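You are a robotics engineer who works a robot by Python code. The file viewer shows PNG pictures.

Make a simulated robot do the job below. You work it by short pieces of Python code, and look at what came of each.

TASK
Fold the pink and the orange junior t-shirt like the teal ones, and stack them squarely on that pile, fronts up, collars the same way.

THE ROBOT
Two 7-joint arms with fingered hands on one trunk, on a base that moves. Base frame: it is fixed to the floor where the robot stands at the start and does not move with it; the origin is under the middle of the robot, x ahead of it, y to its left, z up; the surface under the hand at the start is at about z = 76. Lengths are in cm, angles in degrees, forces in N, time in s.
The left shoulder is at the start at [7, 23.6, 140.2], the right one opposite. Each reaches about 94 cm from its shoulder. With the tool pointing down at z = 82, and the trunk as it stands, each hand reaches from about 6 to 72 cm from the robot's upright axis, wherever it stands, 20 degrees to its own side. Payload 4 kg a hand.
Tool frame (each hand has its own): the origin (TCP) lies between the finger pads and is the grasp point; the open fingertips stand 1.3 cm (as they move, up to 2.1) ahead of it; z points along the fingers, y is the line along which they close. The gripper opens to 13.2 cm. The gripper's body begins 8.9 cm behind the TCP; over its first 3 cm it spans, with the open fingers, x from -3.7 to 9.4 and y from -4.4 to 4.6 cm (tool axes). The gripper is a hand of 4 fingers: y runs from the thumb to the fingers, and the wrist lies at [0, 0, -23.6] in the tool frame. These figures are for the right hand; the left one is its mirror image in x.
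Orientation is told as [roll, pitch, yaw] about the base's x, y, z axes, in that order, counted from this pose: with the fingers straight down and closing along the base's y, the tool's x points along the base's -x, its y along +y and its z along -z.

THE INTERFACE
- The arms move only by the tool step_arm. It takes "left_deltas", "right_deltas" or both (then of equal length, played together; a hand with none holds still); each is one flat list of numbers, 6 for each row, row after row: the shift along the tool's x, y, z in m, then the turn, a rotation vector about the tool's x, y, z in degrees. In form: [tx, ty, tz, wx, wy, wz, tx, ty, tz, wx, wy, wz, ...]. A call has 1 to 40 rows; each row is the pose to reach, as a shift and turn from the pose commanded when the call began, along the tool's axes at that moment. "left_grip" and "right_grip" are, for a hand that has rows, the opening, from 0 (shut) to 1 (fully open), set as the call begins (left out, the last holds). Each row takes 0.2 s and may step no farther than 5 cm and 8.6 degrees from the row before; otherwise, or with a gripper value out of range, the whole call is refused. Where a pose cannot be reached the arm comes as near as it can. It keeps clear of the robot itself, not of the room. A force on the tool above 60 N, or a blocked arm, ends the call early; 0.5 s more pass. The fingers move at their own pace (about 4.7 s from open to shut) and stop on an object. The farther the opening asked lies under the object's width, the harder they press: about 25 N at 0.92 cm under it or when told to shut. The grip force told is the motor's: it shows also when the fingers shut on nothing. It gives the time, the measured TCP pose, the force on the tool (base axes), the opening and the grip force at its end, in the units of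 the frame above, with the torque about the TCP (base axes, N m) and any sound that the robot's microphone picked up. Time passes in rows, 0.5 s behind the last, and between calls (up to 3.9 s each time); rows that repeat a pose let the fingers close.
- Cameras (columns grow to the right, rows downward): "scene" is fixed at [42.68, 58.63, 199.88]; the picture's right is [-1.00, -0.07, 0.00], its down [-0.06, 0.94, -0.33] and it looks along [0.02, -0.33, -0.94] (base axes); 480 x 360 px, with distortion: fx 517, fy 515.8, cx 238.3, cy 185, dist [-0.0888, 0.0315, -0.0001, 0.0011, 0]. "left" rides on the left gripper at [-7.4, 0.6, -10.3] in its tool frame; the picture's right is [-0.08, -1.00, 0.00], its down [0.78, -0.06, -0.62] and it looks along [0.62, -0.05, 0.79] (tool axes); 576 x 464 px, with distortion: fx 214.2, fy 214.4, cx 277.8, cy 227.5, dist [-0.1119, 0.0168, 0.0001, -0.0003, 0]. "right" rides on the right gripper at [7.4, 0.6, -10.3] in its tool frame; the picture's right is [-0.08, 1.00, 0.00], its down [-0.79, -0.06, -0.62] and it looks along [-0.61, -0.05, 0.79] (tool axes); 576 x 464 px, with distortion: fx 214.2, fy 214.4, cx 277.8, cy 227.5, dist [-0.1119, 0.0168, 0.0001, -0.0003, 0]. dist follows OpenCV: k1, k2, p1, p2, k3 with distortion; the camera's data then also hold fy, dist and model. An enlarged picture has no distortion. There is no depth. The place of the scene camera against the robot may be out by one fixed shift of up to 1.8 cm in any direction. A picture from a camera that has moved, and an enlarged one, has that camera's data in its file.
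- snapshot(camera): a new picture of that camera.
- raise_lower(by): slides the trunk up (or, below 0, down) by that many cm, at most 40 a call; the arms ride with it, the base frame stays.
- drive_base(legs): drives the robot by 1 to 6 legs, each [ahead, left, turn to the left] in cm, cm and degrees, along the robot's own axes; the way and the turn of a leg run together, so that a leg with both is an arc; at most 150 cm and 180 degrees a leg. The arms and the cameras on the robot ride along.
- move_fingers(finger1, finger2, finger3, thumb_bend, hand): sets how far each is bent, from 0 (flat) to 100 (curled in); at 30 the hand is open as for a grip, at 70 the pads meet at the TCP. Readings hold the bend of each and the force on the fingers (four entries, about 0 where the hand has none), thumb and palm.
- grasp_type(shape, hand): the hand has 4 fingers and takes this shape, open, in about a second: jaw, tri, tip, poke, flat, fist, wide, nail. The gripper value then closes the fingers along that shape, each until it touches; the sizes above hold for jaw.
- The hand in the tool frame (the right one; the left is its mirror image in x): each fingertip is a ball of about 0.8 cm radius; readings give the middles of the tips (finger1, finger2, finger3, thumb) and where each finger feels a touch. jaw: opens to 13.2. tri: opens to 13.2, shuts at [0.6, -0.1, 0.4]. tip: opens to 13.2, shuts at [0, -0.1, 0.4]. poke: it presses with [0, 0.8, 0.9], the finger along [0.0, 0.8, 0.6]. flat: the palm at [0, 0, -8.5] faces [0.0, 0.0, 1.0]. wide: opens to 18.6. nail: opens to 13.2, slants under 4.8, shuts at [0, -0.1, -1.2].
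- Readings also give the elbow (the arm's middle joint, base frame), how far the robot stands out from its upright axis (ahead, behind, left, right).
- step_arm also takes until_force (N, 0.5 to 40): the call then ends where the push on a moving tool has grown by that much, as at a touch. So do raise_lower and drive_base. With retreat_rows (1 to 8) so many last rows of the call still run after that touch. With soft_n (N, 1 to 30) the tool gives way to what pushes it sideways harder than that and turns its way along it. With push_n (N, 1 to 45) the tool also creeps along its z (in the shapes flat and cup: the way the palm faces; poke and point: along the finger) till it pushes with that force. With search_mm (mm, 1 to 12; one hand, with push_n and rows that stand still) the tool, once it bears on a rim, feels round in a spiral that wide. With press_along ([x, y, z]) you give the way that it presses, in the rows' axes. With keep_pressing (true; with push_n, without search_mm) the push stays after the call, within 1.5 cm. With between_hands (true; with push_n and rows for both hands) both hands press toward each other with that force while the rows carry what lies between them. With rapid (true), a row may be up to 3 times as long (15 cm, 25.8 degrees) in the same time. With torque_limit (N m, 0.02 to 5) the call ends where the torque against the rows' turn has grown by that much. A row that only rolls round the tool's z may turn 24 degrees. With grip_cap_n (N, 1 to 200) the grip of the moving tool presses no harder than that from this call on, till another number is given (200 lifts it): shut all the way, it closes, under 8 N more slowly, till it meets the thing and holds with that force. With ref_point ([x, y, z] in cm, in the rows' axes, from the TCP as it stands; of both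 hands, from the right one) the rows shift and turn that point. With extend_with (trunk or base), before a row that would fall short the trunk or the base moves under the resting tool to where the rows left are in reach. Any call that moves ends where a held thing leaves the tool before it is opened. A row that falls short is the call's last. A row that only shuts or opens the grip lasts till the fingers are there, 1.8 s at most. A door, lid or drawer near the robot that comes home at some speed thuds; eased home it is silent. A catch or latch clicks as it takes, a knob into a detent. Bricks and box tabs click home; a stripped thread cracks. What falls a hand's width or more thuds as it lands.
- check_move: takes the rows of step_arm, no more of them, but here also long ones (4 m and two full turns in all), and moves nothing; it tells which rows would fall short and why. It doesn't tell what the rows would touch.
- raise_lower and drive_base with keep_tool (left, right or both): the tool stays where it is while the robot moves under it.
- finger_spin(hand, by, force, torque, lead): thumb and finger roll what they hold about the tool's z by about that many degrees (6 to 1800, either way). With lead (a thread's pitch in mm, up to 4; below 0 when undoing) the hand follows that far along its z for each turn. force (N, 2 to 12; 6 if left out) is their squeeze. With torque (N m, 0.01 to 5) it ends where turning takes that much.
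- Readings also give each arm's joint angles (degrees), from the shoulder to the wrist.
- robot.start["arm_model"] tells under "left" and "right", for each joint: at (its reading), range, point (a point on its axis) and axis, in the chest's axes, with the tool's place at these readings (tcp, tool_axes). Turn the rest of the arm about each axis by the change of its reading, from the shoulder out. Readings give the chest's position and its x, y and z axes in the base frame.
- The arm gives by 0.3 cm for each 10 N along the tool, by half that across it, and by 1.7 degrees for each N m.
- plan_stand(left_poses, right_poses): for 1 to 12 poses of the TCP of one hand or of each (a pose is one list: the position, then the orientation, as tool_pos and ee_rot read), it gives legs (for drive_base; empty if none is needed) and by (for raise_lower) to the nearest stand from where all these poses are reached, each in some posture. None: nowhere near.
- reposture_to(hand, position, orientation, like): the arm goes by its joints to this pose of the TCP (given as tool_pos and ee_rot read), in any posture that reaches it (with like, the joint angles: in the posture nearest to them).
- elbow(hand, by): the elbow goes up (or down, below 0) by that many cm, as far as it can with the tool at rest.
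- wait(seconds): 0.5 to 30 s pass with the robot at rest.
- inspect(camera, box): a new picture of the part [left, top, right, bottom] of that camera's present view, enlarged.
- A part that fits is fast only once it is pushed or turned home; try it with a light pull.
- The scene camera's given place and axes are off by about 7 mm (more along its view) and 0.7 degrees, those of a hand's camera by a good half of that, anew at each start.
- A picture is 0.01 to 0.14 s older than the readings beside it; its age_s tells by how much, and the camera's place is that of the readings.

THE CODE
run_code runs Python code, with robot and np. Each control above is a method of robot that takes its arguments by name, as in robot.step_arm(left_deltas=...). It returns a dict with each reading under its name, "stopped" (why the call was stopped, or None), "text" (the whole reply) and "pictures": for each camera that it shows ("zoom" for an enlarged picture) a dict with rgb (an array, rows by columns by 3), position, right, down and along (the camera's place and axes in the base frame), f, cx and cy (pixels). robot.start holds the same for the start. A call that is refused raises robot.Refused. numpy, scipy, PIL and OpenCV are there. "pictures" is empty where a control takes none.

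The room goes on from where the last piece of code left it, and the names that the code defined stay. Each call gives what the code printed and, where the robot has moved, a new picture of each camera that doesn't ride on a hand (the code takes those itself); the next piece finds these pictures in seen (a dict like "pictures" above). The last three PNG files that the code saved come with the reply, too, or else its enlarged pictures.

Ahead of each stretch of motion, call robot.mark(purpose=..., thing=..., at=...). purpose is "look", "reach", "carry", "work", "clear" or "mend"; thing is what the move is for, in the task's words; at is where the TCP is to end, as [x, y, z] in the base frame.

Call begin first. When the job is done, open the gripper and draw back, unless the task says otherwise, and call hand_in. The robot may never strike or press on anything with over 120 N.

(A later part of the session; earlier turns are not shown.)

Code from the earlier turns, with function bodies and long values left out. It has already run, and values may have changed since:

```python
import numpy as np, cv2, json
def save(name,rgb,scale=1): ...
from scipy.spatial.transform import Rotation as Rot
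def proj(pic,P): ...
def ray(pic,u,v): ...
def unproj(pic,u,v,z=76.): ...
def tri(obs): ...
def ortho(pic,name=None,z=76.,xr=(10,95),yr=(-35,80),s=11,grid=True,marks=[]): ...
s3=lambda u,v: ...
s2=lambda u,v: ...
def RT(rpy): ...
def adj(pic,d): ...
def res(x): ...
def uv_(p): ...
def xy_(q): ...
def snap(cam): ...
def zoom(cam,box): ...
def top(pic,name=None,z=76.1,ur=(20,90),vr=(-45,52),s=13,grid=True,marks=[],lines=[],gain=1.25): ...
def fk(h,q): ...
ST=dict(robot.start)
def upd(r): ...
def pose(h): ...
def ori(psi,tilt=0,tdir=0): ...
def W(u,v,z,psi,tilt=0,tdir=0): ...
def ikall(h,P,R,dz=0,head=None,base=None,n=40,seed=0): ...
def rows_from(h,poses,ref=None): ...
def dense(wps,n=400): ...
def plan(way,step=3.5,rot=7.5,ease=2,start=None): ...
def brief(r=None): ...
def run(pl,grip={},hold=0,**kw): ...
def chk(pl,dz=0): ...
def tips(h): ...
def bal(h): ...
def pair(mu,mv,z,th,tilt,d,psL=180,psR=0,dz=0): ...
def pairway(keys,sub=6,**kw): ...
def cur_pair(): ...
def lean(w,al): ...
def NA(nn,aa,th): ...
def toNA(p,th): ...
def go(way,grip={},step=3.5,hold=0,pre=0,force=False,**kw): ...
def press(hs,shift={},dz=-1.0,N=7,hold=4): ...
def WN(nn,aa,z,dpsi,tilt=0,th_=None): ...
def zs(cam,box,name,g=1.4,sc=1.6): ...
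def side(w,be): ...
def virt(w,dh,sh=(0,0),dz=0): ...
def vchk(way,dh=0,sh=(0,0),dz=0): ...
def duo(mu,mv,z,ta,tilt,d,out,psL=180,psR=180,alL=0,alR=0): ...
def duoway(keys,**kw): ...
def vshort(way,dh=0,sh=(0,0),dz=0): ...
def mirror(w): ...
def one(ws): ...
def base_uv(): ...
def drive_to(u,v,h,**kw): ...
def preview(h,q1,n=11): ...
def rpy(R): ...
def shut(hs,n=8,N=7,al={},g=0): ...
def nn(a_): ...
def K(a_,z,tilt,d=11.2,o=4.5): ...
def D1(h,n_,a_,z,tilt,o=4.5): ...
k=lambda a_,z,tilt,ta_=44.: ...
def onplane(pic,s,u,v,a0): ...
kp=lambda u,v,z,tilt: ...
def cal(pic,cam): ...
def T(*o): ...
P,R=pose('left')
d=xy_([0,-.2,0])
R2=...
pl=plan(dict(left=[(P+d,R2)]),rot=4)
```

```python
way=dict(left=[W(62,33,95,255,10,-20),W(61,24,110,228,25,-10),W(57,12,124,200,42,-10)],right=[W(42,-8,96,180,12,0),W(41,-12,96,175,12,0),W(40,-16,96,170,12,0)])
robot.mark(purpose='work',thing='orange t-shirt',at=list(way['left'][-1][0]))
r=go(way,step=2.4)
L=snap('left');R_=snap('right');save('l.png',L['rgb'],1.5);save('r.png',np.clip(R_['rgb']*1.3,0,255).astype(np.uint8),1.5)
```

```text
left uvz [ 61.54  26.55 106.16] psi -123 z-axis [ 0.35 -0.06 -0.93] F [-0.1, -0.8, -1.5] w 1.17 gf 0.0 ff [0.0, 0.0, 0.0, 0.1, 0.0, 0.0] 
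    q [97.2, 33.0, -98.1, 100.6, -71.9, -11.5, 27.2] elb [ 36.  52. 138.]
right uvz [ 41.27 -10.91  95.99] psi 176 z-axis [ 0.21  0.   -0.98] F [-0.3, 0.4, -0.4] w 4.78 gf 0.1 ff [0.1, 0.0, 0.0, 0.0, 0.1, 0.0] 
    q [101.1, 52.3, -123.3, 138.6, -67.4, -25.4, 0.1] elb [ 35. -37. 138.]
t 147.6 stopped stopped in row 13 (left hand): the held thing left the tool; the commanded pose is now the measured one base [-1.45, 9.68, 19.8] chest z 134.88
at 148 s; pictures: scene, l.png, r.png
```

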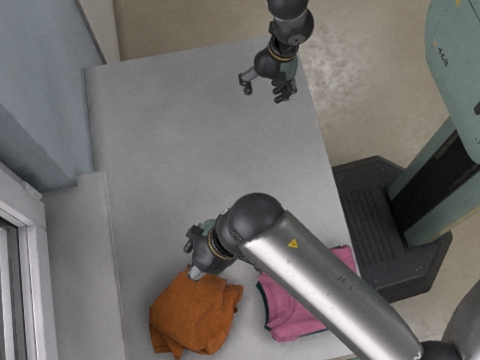

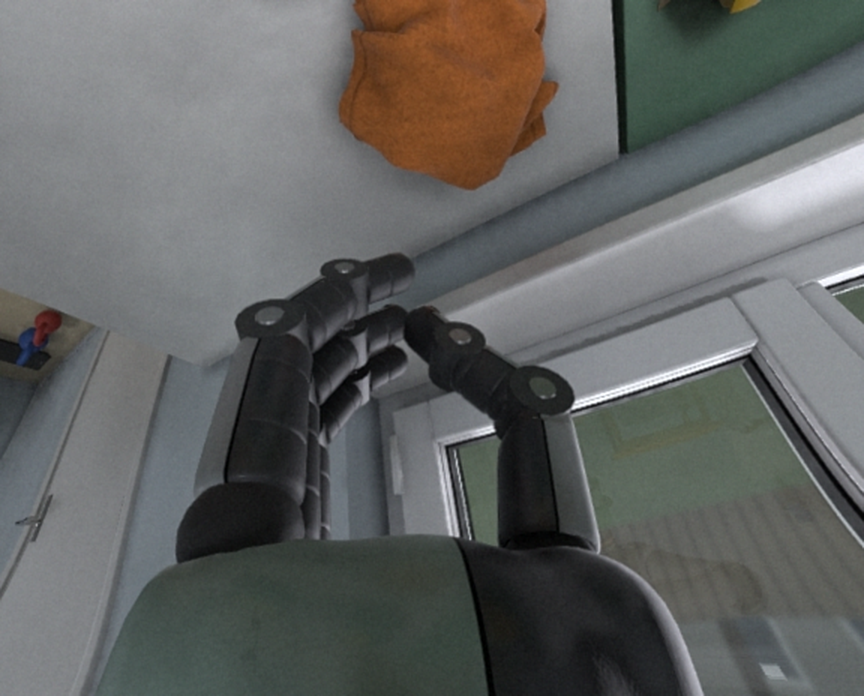

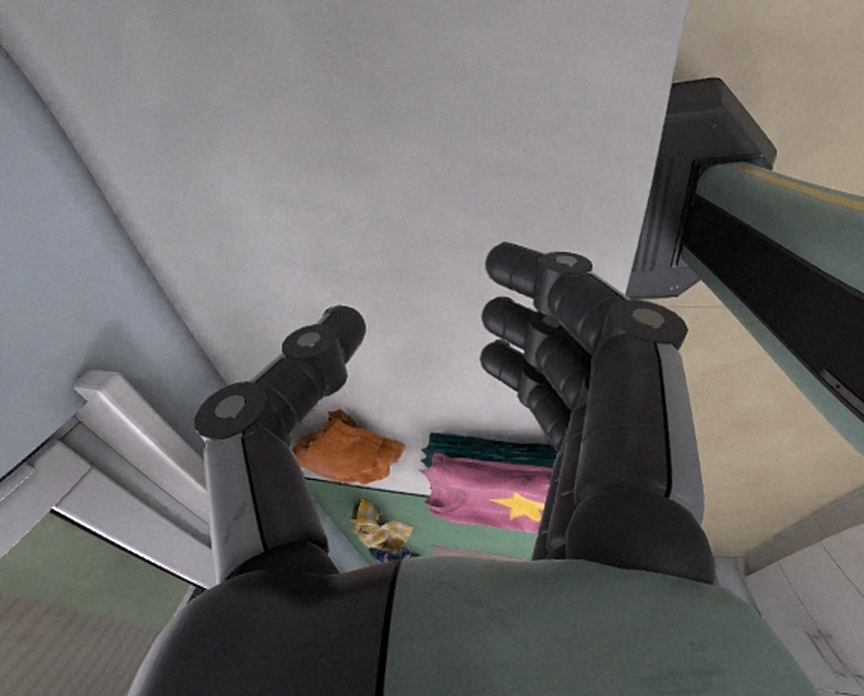

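```python
Oa=zs('left',[205,0,395,140],'z1.png',1.5,1.9);Ob=zs('right',[185,260,285,335],'z2.png',1.6,1.9);Oc=zs('scene',[140,255,255,360],'z3.png',1.5,2.4)
```

```text
at 148 s; pictures: z1.png, z2.png, z3.png
```

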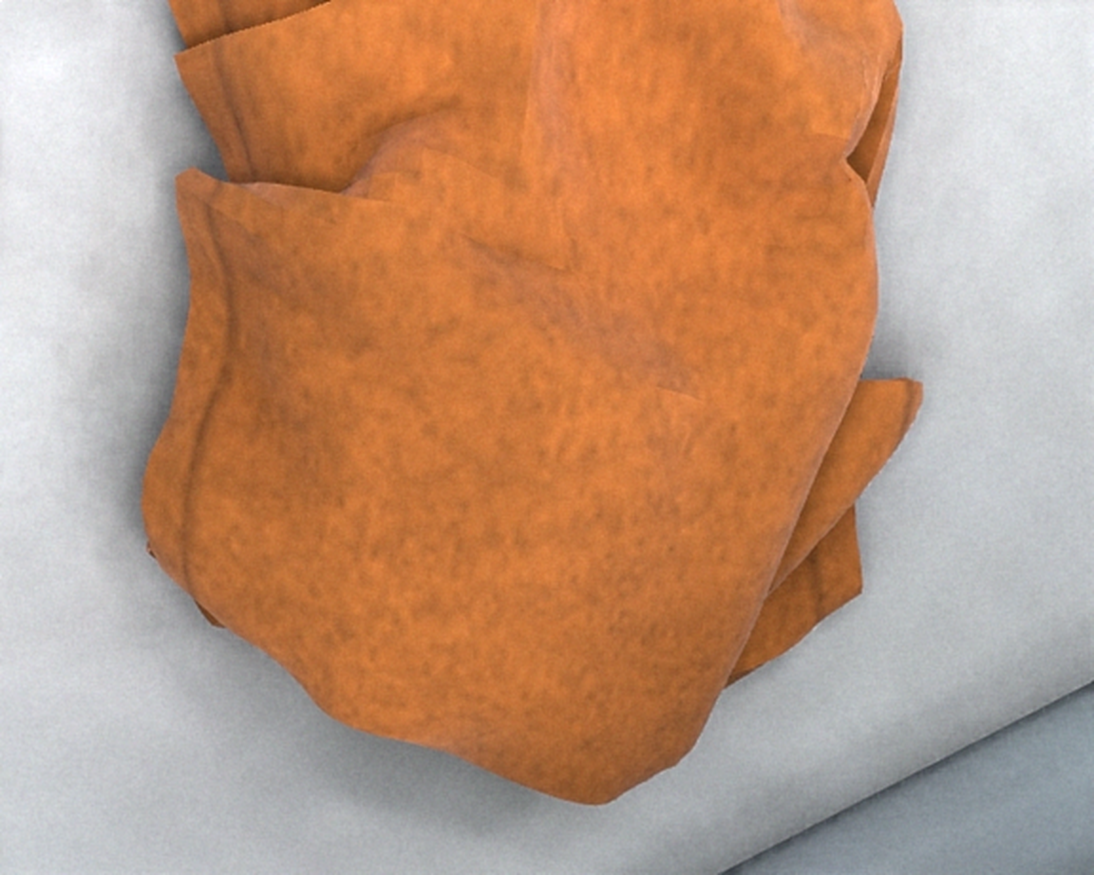

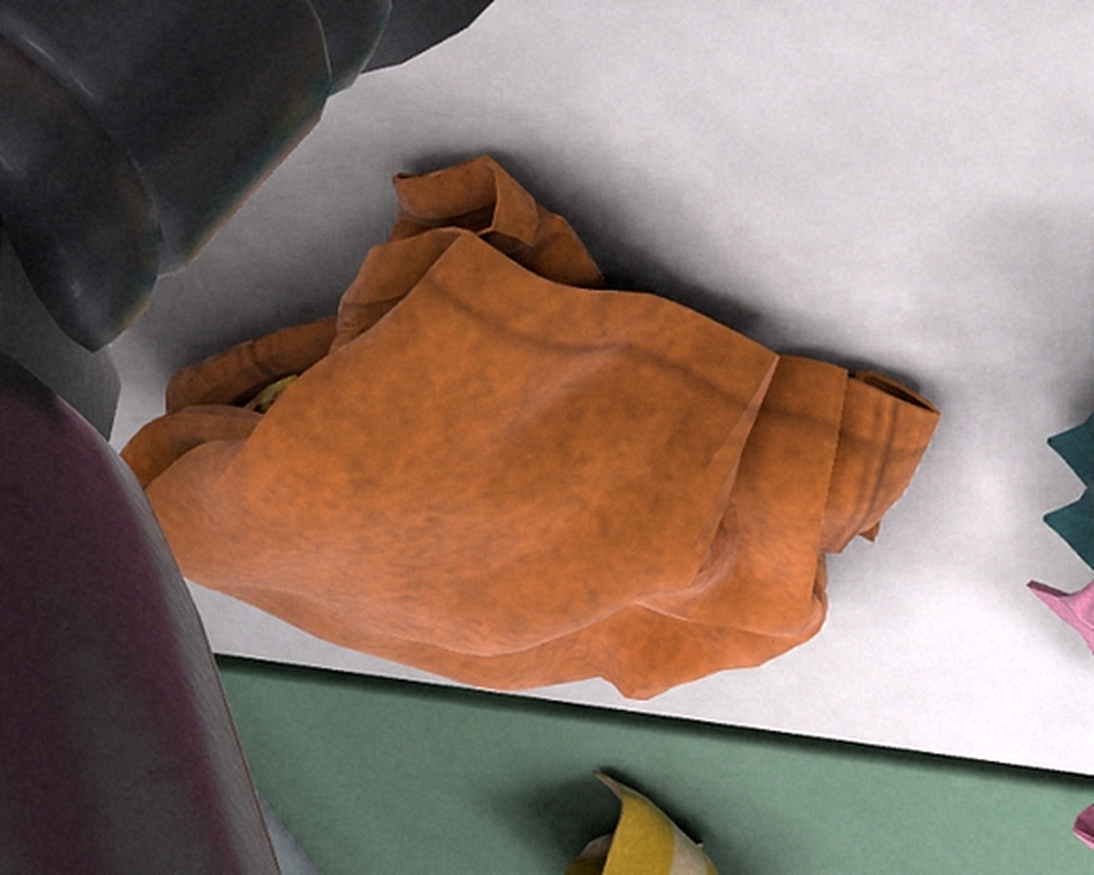

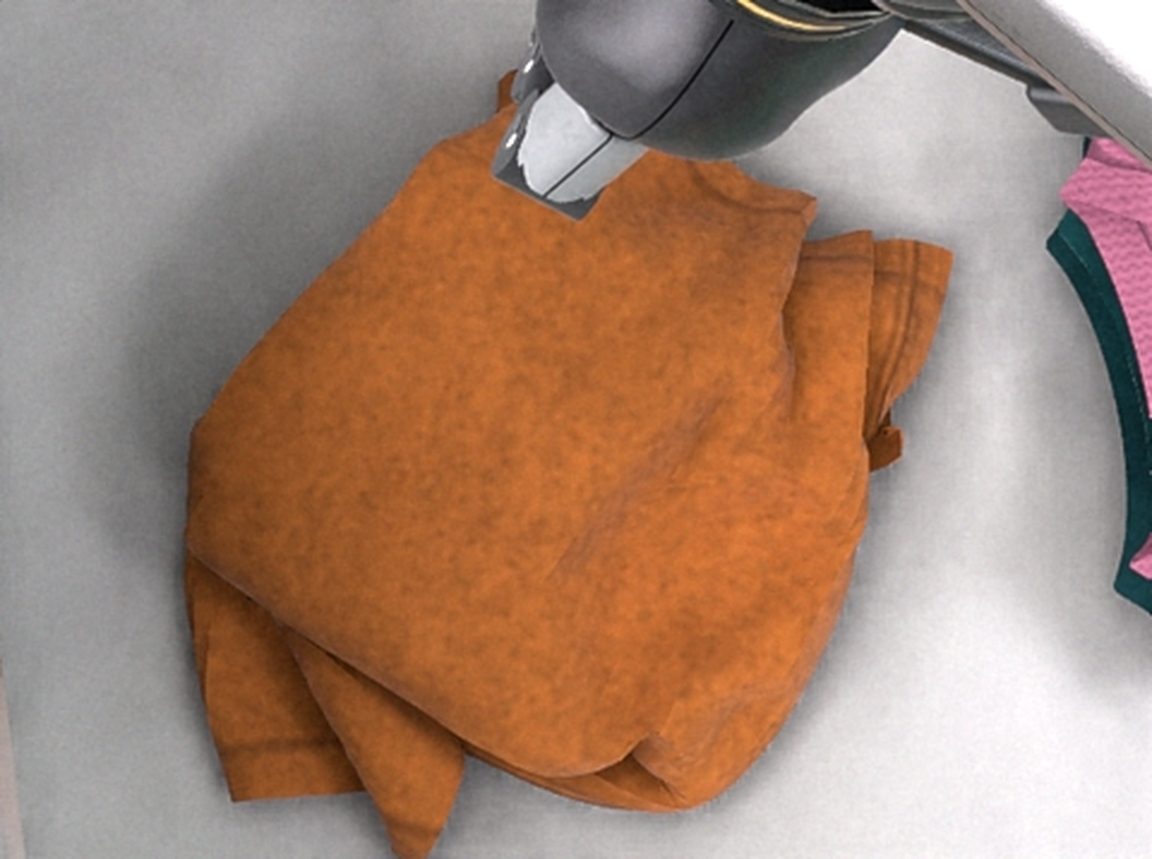

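```python
print('corner',T((Oc,2.4,952,252),(Ob,1.9,938,412)))
print('pleat1',T((Oc,2.4,872,232),(Ob,1.9,848,368),(Oa,1.9,176,55)))
print('pleat2',T((Oc,2.4,815,198),(Ob,1.9,778,357),(Oa,1.9,180,175)))
print('sleeve',T((Oc,2.4,900,460),(Ob,1.9,875,540)))
robot.mark(purpose='mend',thing='orange t-shirt',at=list(xy_([55.8,28.6,77.6])))
upd(robot.grasp_type(shape='tip',hand='left'));print(ST['left_fingertips'],ST['left_bend'])
r=go(dict(left=[W(58.5,27.5,93,258,8,-10),W(55.6,28.5,82,270)]),grip=dict(left=.26),hold=2);print(ST['left_fingertips'],ST['left_bend'])
L=snap('left');save('l0.png',L['rgb'],1.6)
top(L,'l.png',z=76.8,ur=(47,68),vr=(18,40),s=36,marks=tips('left'),gain=1.4);
```

```text
corner (array([53.54, 29.53, 76.45]), array([0.09, 0.09]))
pleat1 (array([55.74, 28.36, 76.2 ]), array([0.16, 0.09, 0.1 ]))
pleat2 (array([57.18, 27.23, 76.81]), array([0.09, 0.06, 0.04]))
sleeve (array([56.16, 35.12, 76.97]), array([0.07, 0.07]))
[[-2.29, 9.89, -0.92], [-0.06, 7.32, 0.54], [2.21, 9.34, -0.47], [0.09, -6.87, 0.64]] [5.0, 31.0, 10.0, 34.0]
left uvz [55.66 28.52 82.  ] psi -90 z-axis [ 0.01  0.   -1.  ] F [-0.3, -0.1, 0.1] w 3.48 gf 0.1 ff [0.0, 0.0, 0.0, 0.0, 0.0, 0.0] 
    q [73.8, 22.8, -103.5, 73.7, -66.6, -9.3, 46.0] elb [ 37.  47. 125.]
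right uvz [ 41.27 -10.95  95.98] psi 176 z-axis [ 0.21  0.   -0.98] F [-0.2, 0.2, -0.1] w 4.78 gf 0.0 ff [0.1, 0.1, 0.1, 0.0, 0.0, 0.0] 
    q [101.1, 52.3, -123.3, 138.6, -67.4, -25.4, 0.1] elb [ 36. -37. 138.]
t 152.4 stopped None base [-1.45, 9.68, 19.8] chest z 134.88
[[-2.33, 9.75, -0.79], [-0.02, 2.54, 0.51], [2.3, 10.09, -1.04], [-0.04, -2.72, 0.39]] [5.0, 60.0, 2.0, 60.0]
at 152 s; pictures: scene, l0.png, l.png
```

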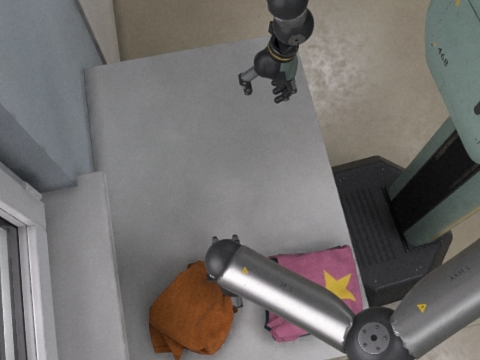

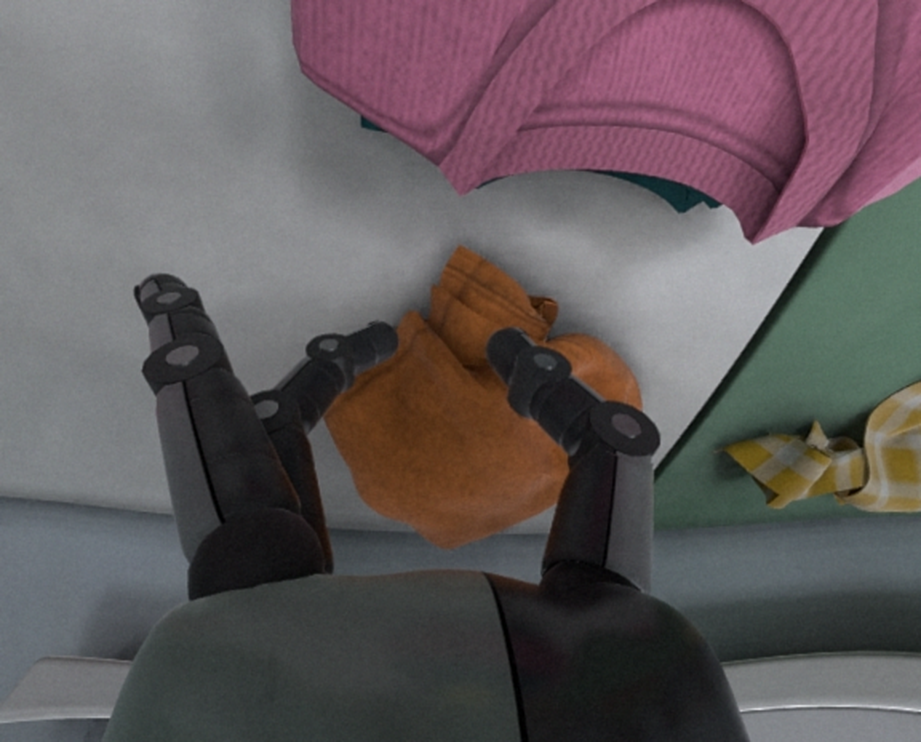

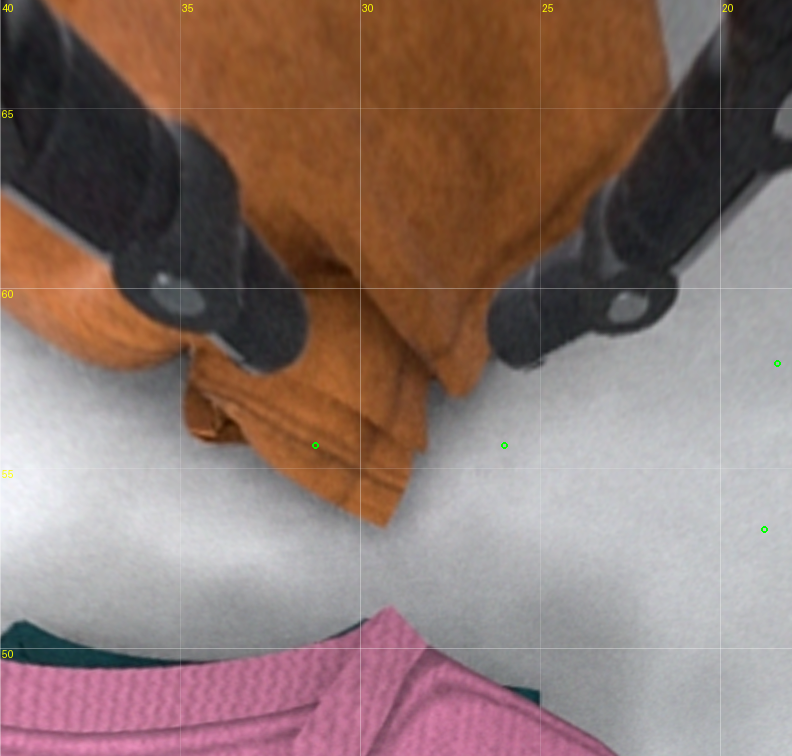

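```python
pl=plan(dict(left=[W(55.4,30.7,80.3,251),lean(W(55.45,30.8,78.3,250),-.3)]),step=1.5)
r=run(pl,hold=4,push_n=7,grip=dict(left=.24));print(ST['left_tool_pos'],ST['left_contact_force'],ST['left_finger forces'],bal('left'),[t.round(1) for t in tips('left')])
a_=zs('left',[180,130,400,300],'z1.png',1.5,1.6)
```

```text
[45.61, 44.13, 77.63] [-0.7, 0.4, 8.5] [0.0, 0.1, 0.1, 0.0, 0.1, 0.1] [ 0.33 -2.92] [array([50. , 22.4, 78.4]), array([54.7, 28.6, 77.1]), array([54.1, 20.4, 78.9]), array([56.3, 33.2, 77.2])]
at 155 s; pictures: scene, z1.png
```

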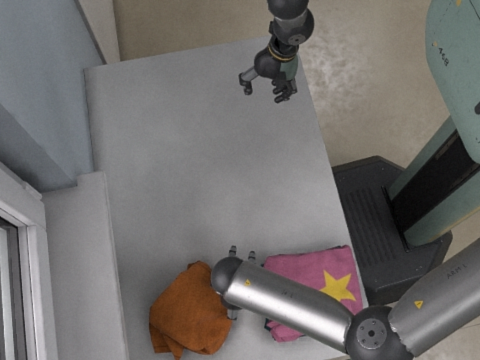

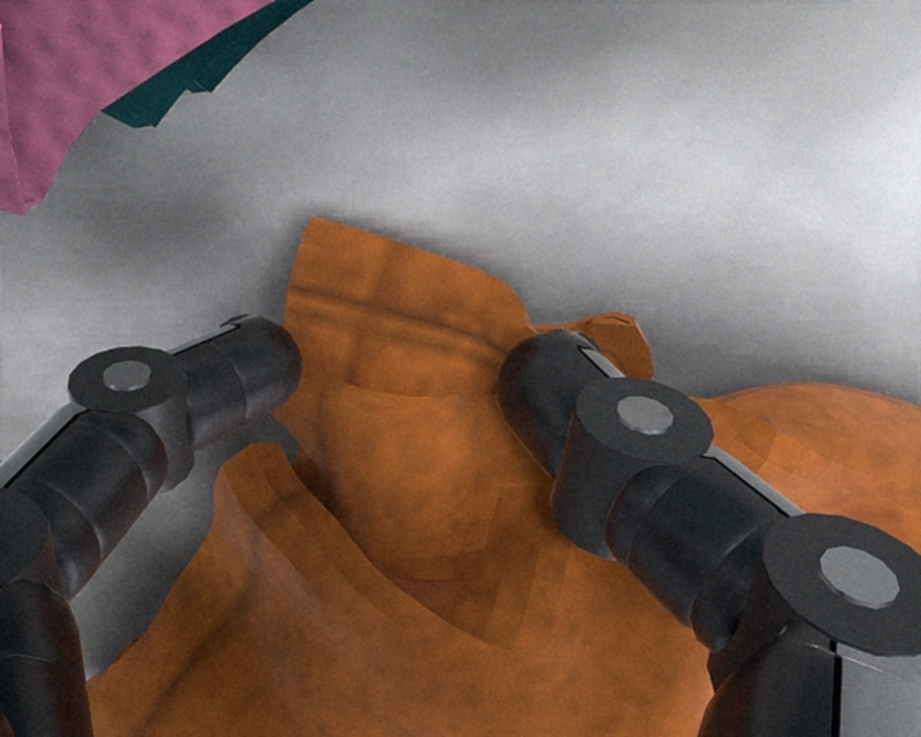

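```python
r=upd(robot.step_arm(left_deltas=[0,0,0,2.6,0,0]*2,push_n=8));print(bal('left'),ST['left_finger forces'])
shut(['left'],n=9,N=8,al=dict(left=float(np.clip(-.5*bal('left')[1],-1.5,1.5))))
a_=zs('left',[200,130,380,290],'z1.png',1.5,1.6)
P,R=pose('left');r=go(dict(left=[(P+xy_([.8,-.5,5]),R)]),step=1.8)
b_=zs('left',[160,110,400,320],'z2.png',1.5,1.8);print(ST['left_bend'],ST['left_fingertips'])
```

```text
[-0.59 -2.91] [0.1, 0.0, 0.0, 0.0, 0.1, 0.0]
left uvz [55.46 30.82 77.38] psi -110 z-axis [ 0.02  0.06 -1.  ] F [0.0, 1.0, 6.6] w 0.42 gf 24.9 ff [0.0, 0.1, 0.1, 0.0, 0.0, 0.0] 
    q [71.9, 20.5, -110.0, 68.2, -61.0, -9.9, 24.5] elb [ 37.  46. 123.]
right uvz [ 41.24 -10.96  96.01] psi 176 z-axis [ 0.21  0.   -0.98] F [0.0, 0.0, -0.2] w 4.78 gf 0.1 ff [0.0, 0.1, 0.1, 0.1, 0.0, 0.1] 
    q [101.1, 52.3, -123.3, 138.6, -67.4, -25.3, 0.0] elb [ 36. -37. 138.]
t 157.5 stopped None base [-1.45, 9.68, 19.8] chest z 134.89
{'left': [12.0, 72.0, 11.0, 65.0]}
left uvz [56.18 30.39 82.2 ] psi -110 z-axis [ 0.02  0.06 -1.  ] F [0.0, 0.0, 0.1] w 0.42 gf 24.1 ff [0.0, 0.0, 0.0, 0.0, 0.1, 0.0] 
    q [76.1, 22.3, -107.2, 73.4, -66.5, -9.2, 27.4] elb [ 37.  47. 126.]
right uvz [ 41.26 -10.94  96.  ] psi 176 z-axis [ 0.21  0.   -0.98] F [-0.2, 0.2, -0.1] w 4.78 gf 0.1 ff [0.1, 0.1, 0.0, 0.0, 0.0, 0.2] 
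    q [101.1, 52.3, -123.3, 138.6, -67.4, -25.4, 0.1] elb [ 35. -37. 138.]
t 159.2 stopped None base [-1.45, 9.68, 19.8] chest z 134.89
[16.0, 72.0, 27.0, 65.0] [[-2.3, 8.62, 0.06], [0.0, 0.36, 0.44], [2.28, 7.76, 0.39], [0.05, -1.52, 0.29]]
at 159 s; pictures: scene, z1.png, z2.png
```

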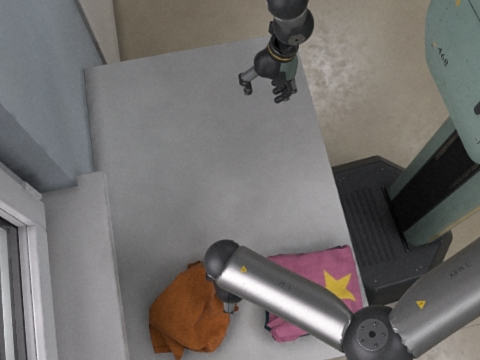

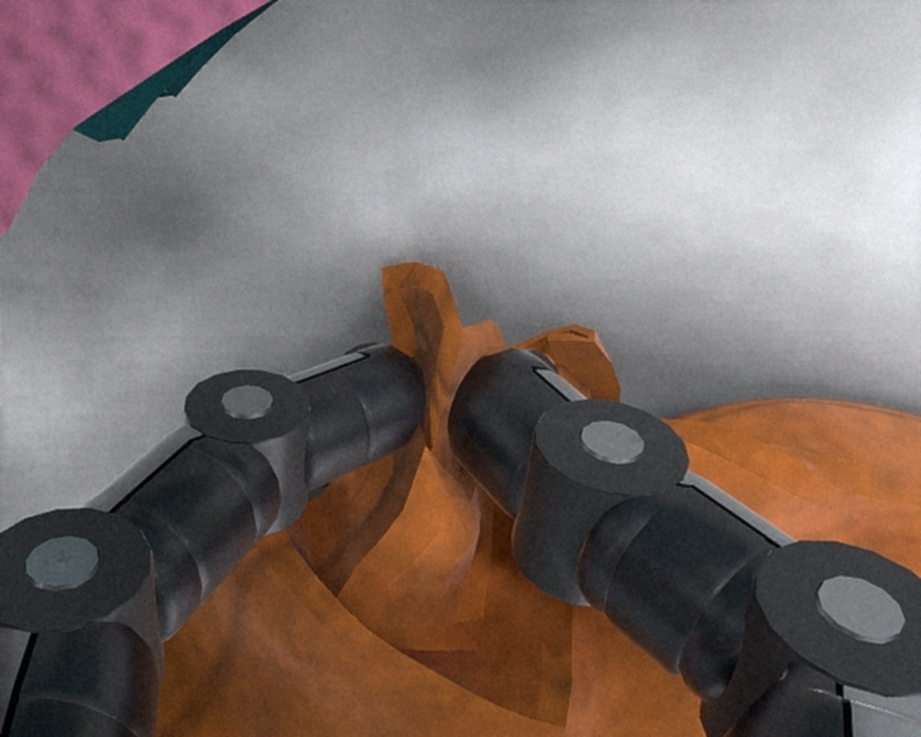

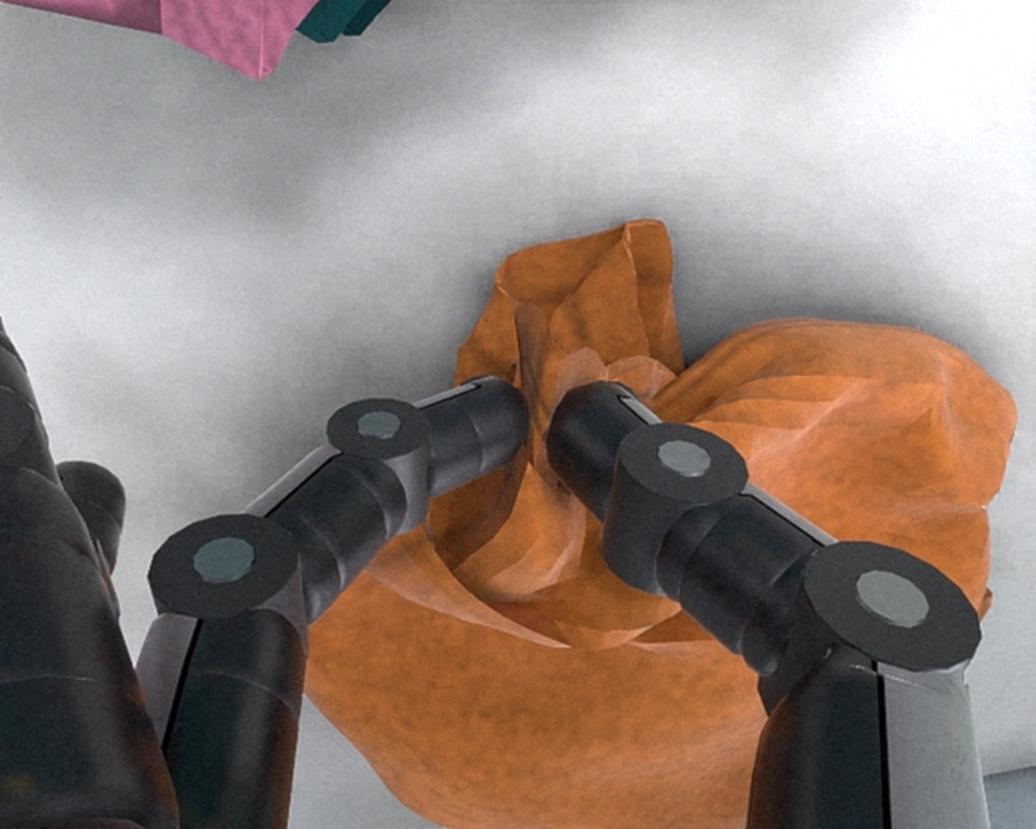

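```python
way=dict(left=[W(60,28,95,240,8,-20),W(61,21,110,222,25,-10),W(57,10,125,200,42,-10)],right=[W(41,-12,96,176,12,0),W(40.5,-14,96,173,12,0),W(40,-17,96,170,12,0)])
robot.mark(purpose='work',thing='orange t-shirt',at=list(way['left'][-1][0]))
r=go(way,step=2.4)
L=snap('left');R_=snap('right');save('l.png',L['rgb'],1.5);save('r.png',np.clip(R_['rgb']*1.3,0,255).astype(np.uint8),1.5)
```

```text
left uvz [ 57.     9.95 124.97] psi -152 z-axis [ 0.66 -0.12 -0.74] F [0.2, -2.1, -3.0] w 0.39 gf 25.0 ff [0.0, 0.0, 0.1, 0.0, 0.0, 0.0] 
    q [128.0, 13.3, -102.3, 115.4, -69.6, -10.3, 29.4] elb [ 34.  41. 156.]
right uvz [ 39.97 -16.88  96.  ] psi 170 z-axis [ 0.21  0.   -0.98] F [-0.6, 0.2, 0.1] w 4.78 gf 0.1 ff [0.1, 0.0, 0.0, 0.0, 0.0, 0.0] 
    q [102.7, 67.8, -125.4, 140.5, -67.0, -26.3, -8.1] elb [ 28. -43. 137.]
t 164.9 stopped None base [-1.45, 9.68, 19.8] chest z 134.89
at 165 s; pictures: scene, l.png, r.png
```

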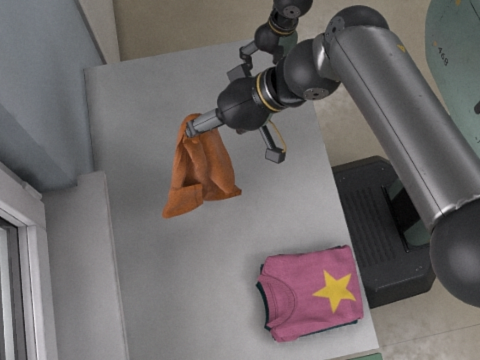

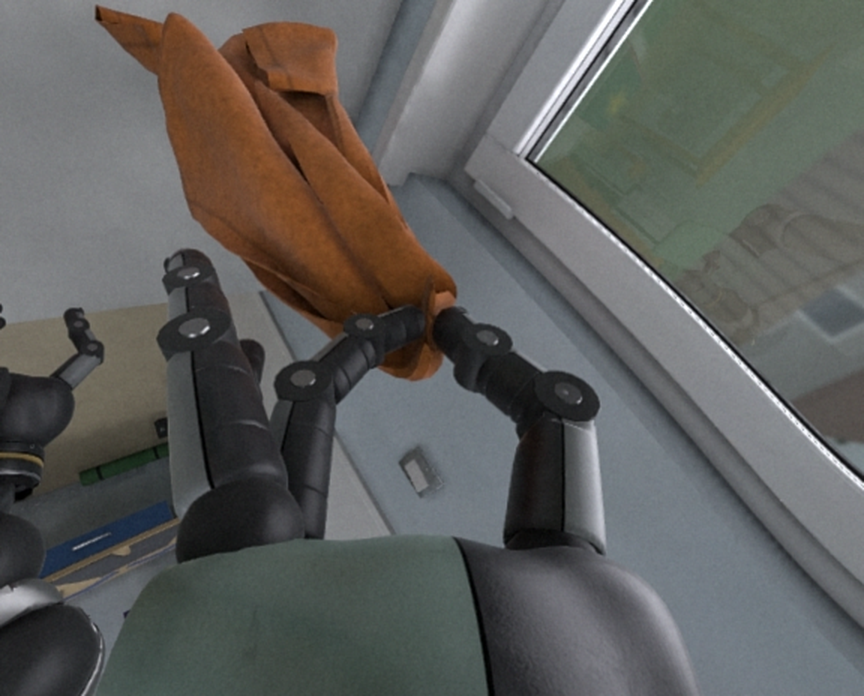

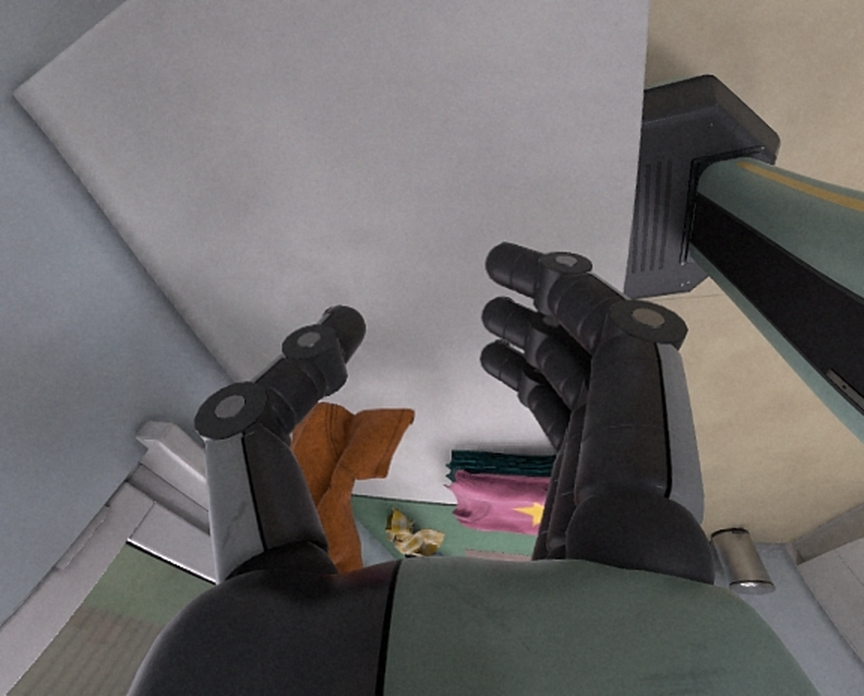

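```python
Oa=zs('left',[50,0,330,265],'z1.png',1.5,1.9);Ob=zs('right',[180,255,290,390],'z2.png',1.6,1.9);Oc=zs('scene',[145,100,265,230],'z3.png',1.6,2.4)
```

```text
at 166 s; pictures: z1.png, z2.png, z3.png
```

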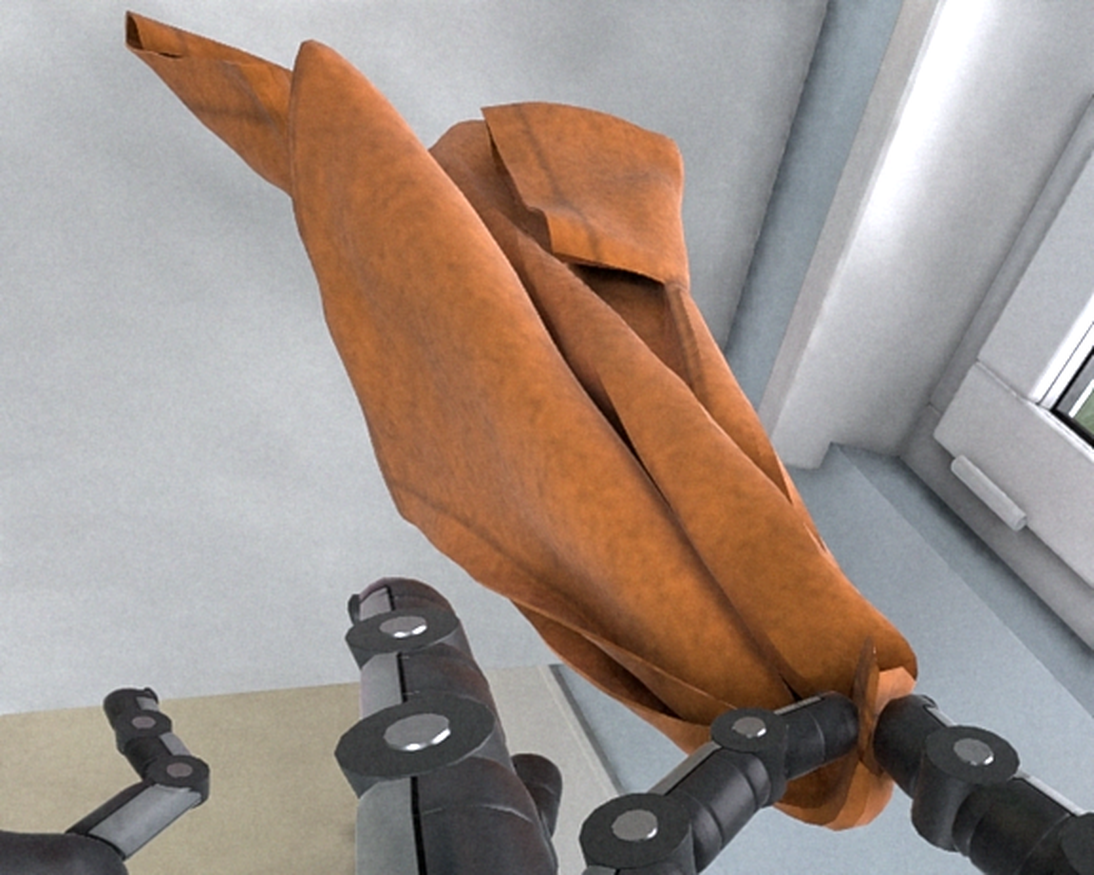

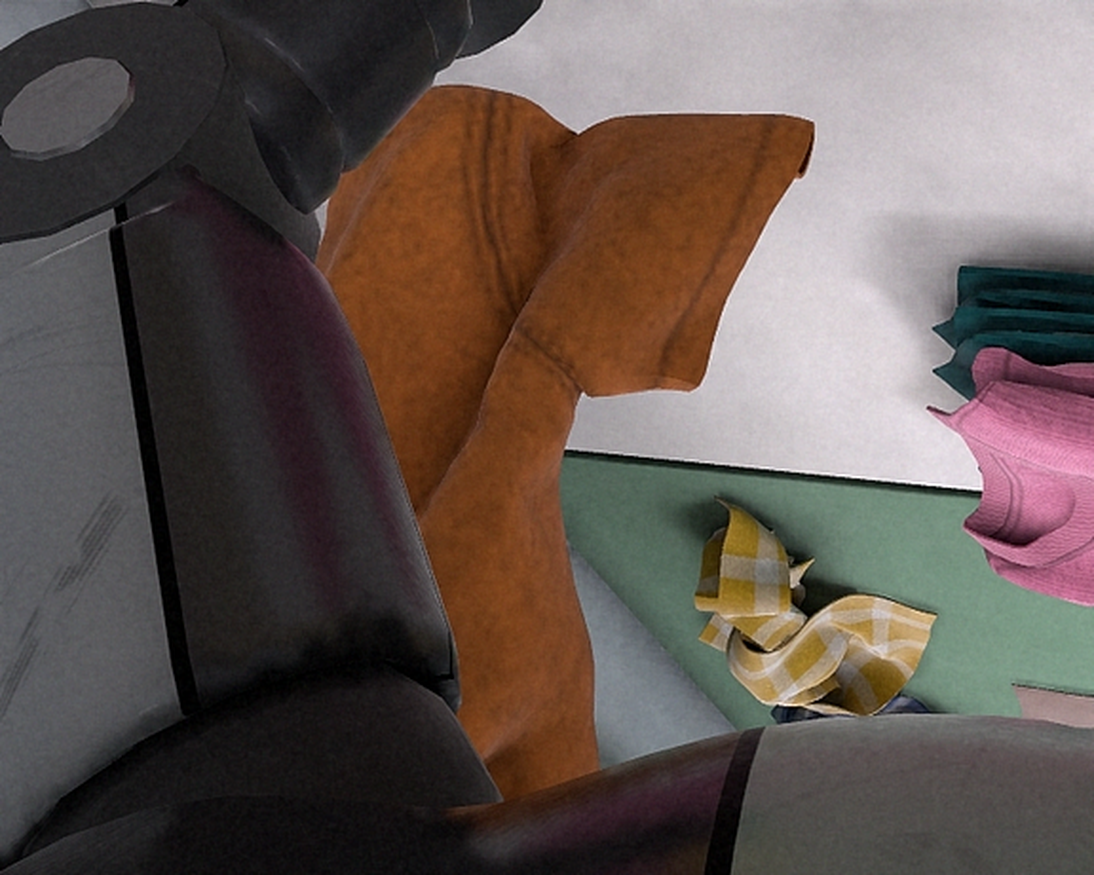

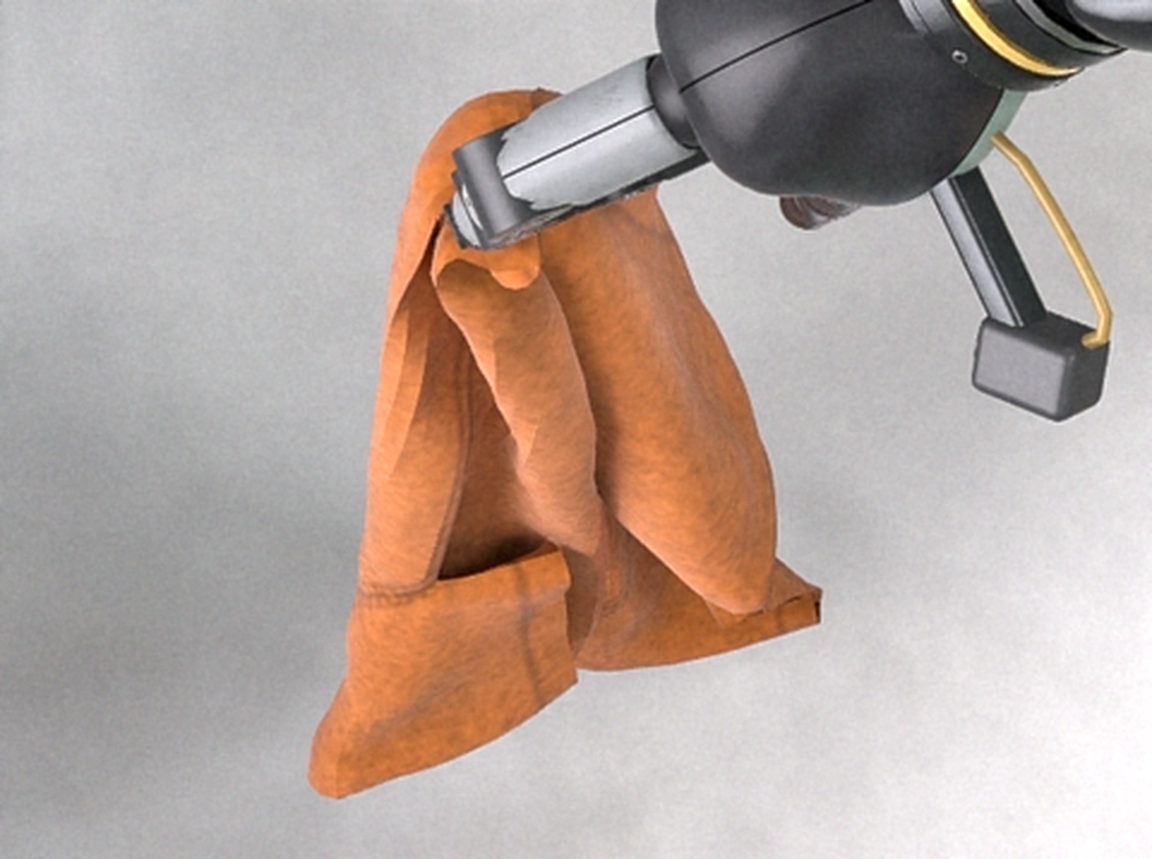

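```python
robot.mark(purpose='reach',thing='orange t-shirt',at=list(xy_([55,3,99])))
r=go(dict(right=[W(52,-10,100,172,42,78)]))
R_=snap('right');save('r.png',np.clip(R_['rgb']*1.3,0,255).astype(np.uint8),1.8)
```

```text
left uvz [ 56.98   9.92 124.97] psi -152 z-axis [ 0.66 -0.12 -0.74] F [0.3, -1.7, -3.0] w 0.39 gf 24.8 ff [0.0, 0.0, 0.0, 0.1, 0.0, 0.0] 
    q [128.1, 13.3, -102.2, 115.4, -69.7, -10.2, 29.4] elb [ 33.  41. 156.]
right uvz [ 52.06 -10.07 100.  ] psi 171 z-axis [ 0.14  0.65 -0.74] F [-0.5, 0.3, 0.1] w 4.78 gf 0.0 ff [0.0, 0.1, 0.0, 0.0, 0.0, 0.1] 
    q [93.4, 75.0, -114.7, 113.2, -35.6, 17.2, -37.7] elb [ 25. -45. 134.]
t 168.4 stopped None base [-1.45, 9.68, 19.8] chest z 134.8
at 169 s; pictures: scene, r.png
```

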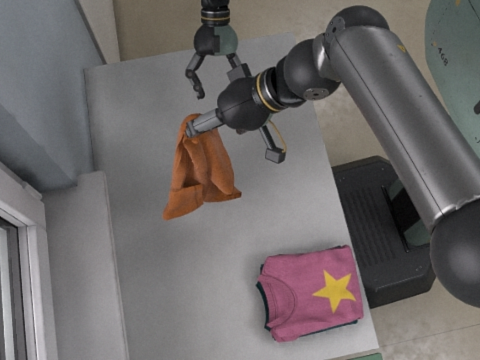

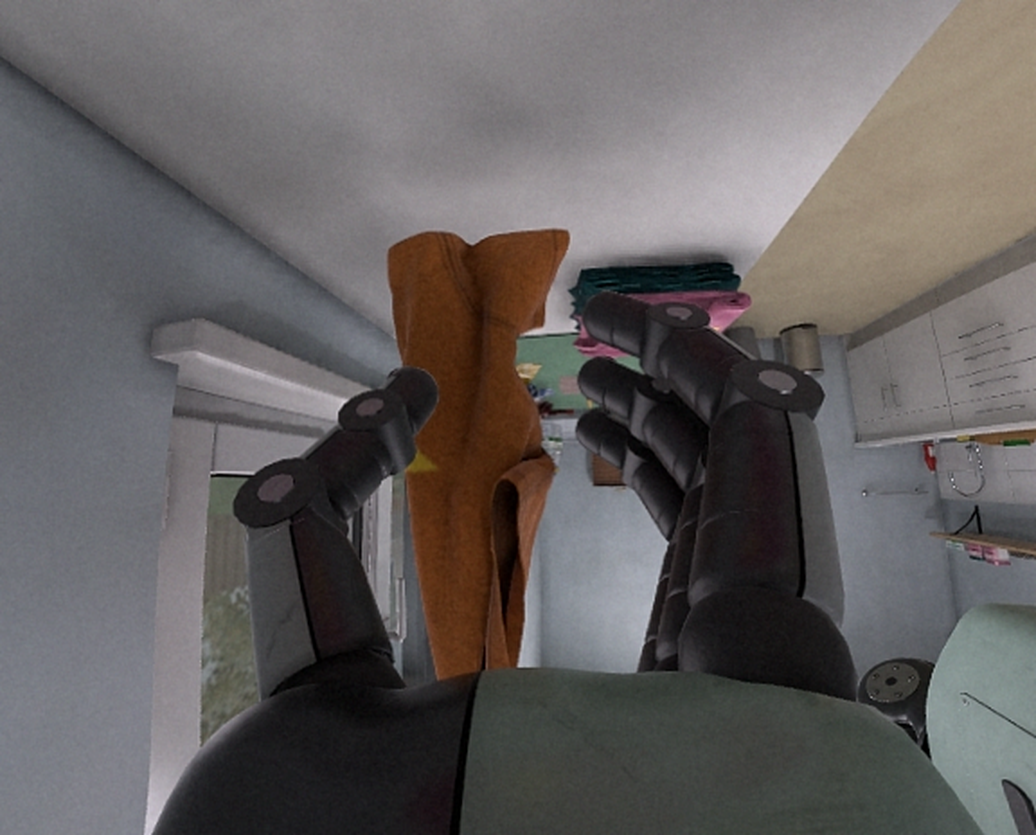

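```python
Ob=zs('right',[225,225,345,385],'z2.png',1.9,2);Oa=zs('left',[110,110,260,250],'z1.png',1.5,2)
print(uv_(Ob['position']),uv_(Oa['position']))
```

```text
[ 49.52 -22.53 102.66] [ 48.13  17.96 129.98]
at 169 s; pictures: z2.png, z1.png
```

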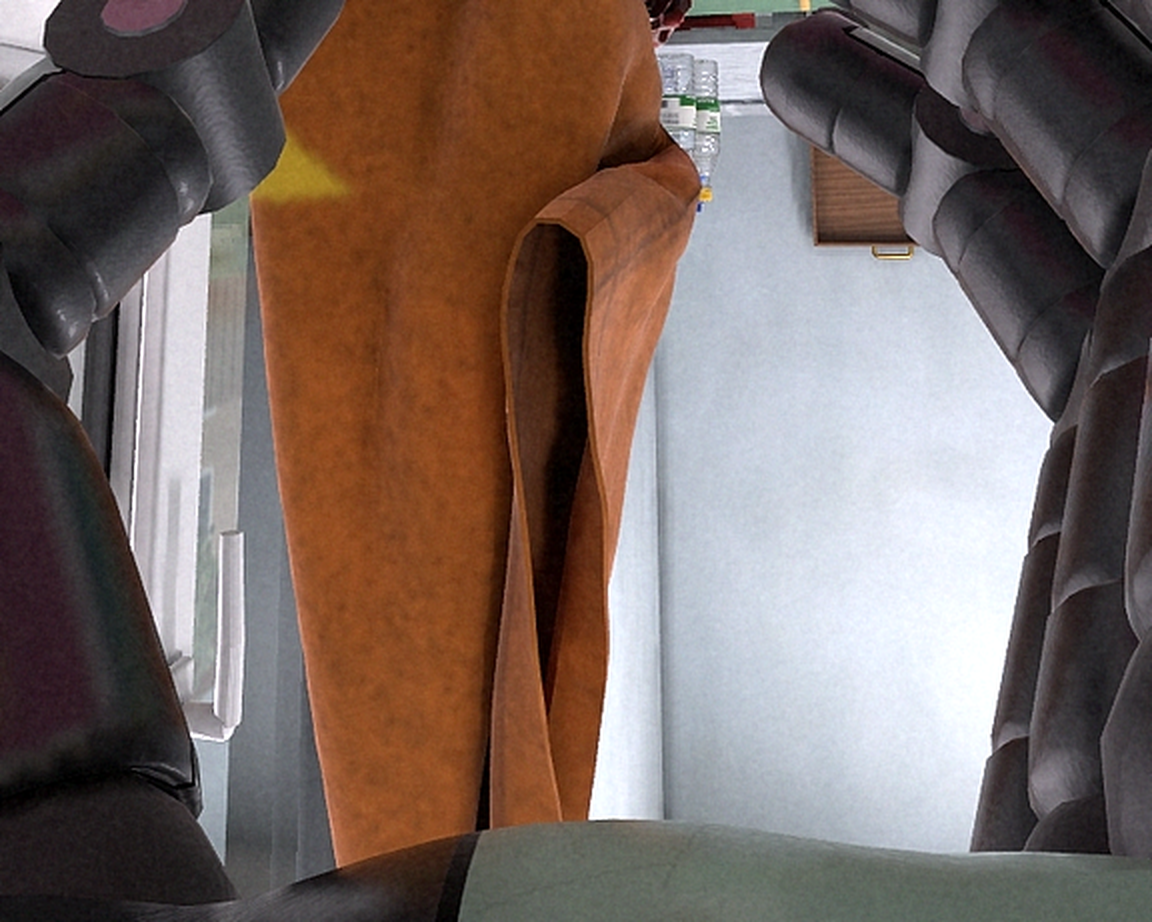

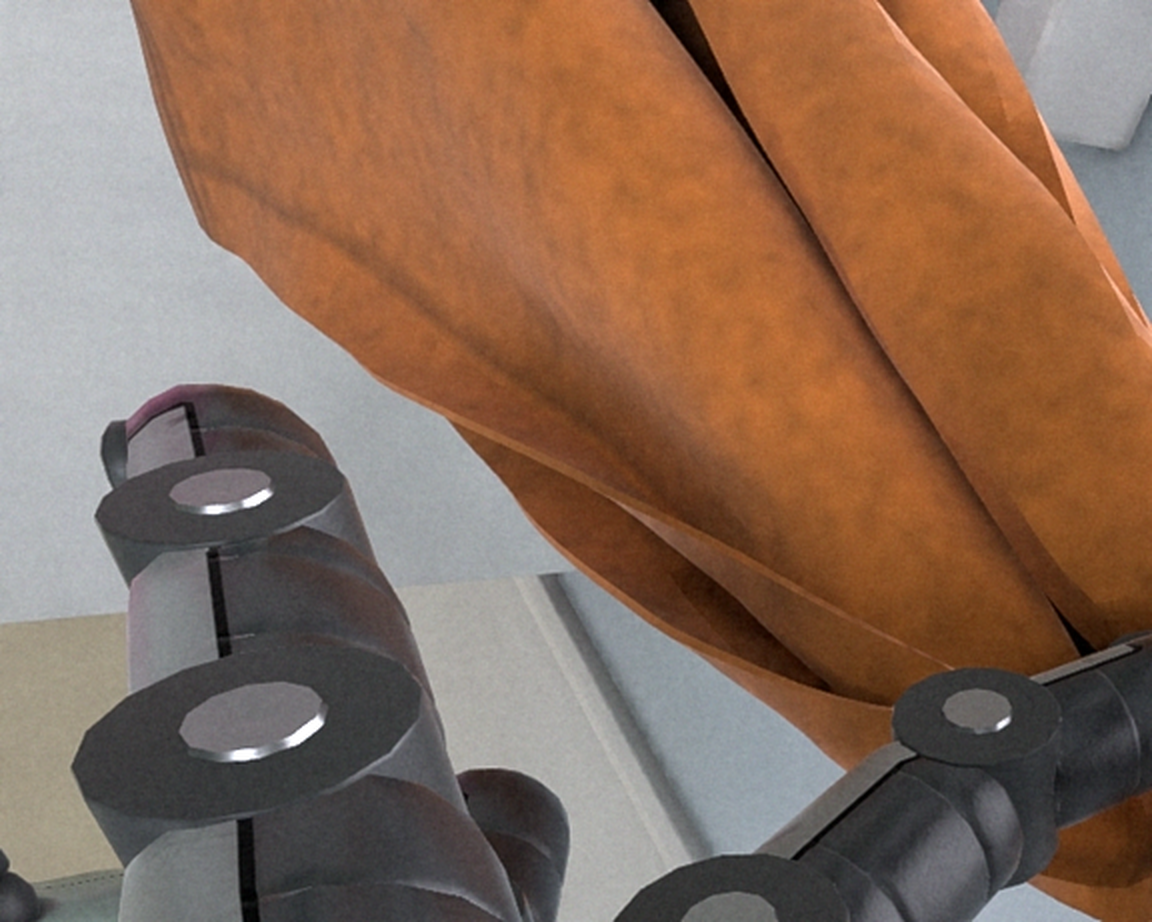

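```python
print('corner',T((Ob,2,575,230),(Oa,2,212,240)))
print('stitch at seam',T((Ob,2,605,212),(Oa,2,187,170)))
def match(picA,sA,pa,picB,sB,poly):
    best=None
    for i in range(len(poly)-1):
        for f in np.linspace(0,1,30):
            q=np.array(poly[i])*(1-f)+np.array(poly[i+1])*f;P,e=T((picA,sA,*pa),(picB,sB,*q))
            if best is None or e[0]<best[1][0]: best=(P,e,q.round())
    return best
near=[(575,230),(592,262),(588,420),(605,500),(606,700),(588,815)]
for p in[(245,262),(285,303),(380,380),(450,418)]: print(p,match(Oa,2,p,Ob,2,near))
print('fold',T((Ob,2,697,190),(zoom('left',[50,0,330,265]),1.9,305,42)))
```

```text
corner (array([ 53.87,   0.37, 103.16]), array([0.23, 0.23]))
stitch at seam (array([ 53.52,   1.58, 102.83]), array([0.3, 0.3]))
(245, 262) (array([ 53.75,   2.26, 106.72]), array([0.01, 0.01]), array([588., 404.]))
(285, 303) (array([ 53.61,   3.43, 109.47]), array([0., 0.]), array([605., 528.]))
(380, 380) (array([ 53.83,   4.72, 112.99]), array([0., 0.]), array([606., 679.]))
(450, 418) (array([ 54.14,   5.45, 114.7 ]), array([0.01, 0.01]), array([599., 748.]))
fold (array([ 52.38,  13.48, 102.16]), array([0.2, 0.2]))
at 169 s; pictures: 426_zoom.png
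```

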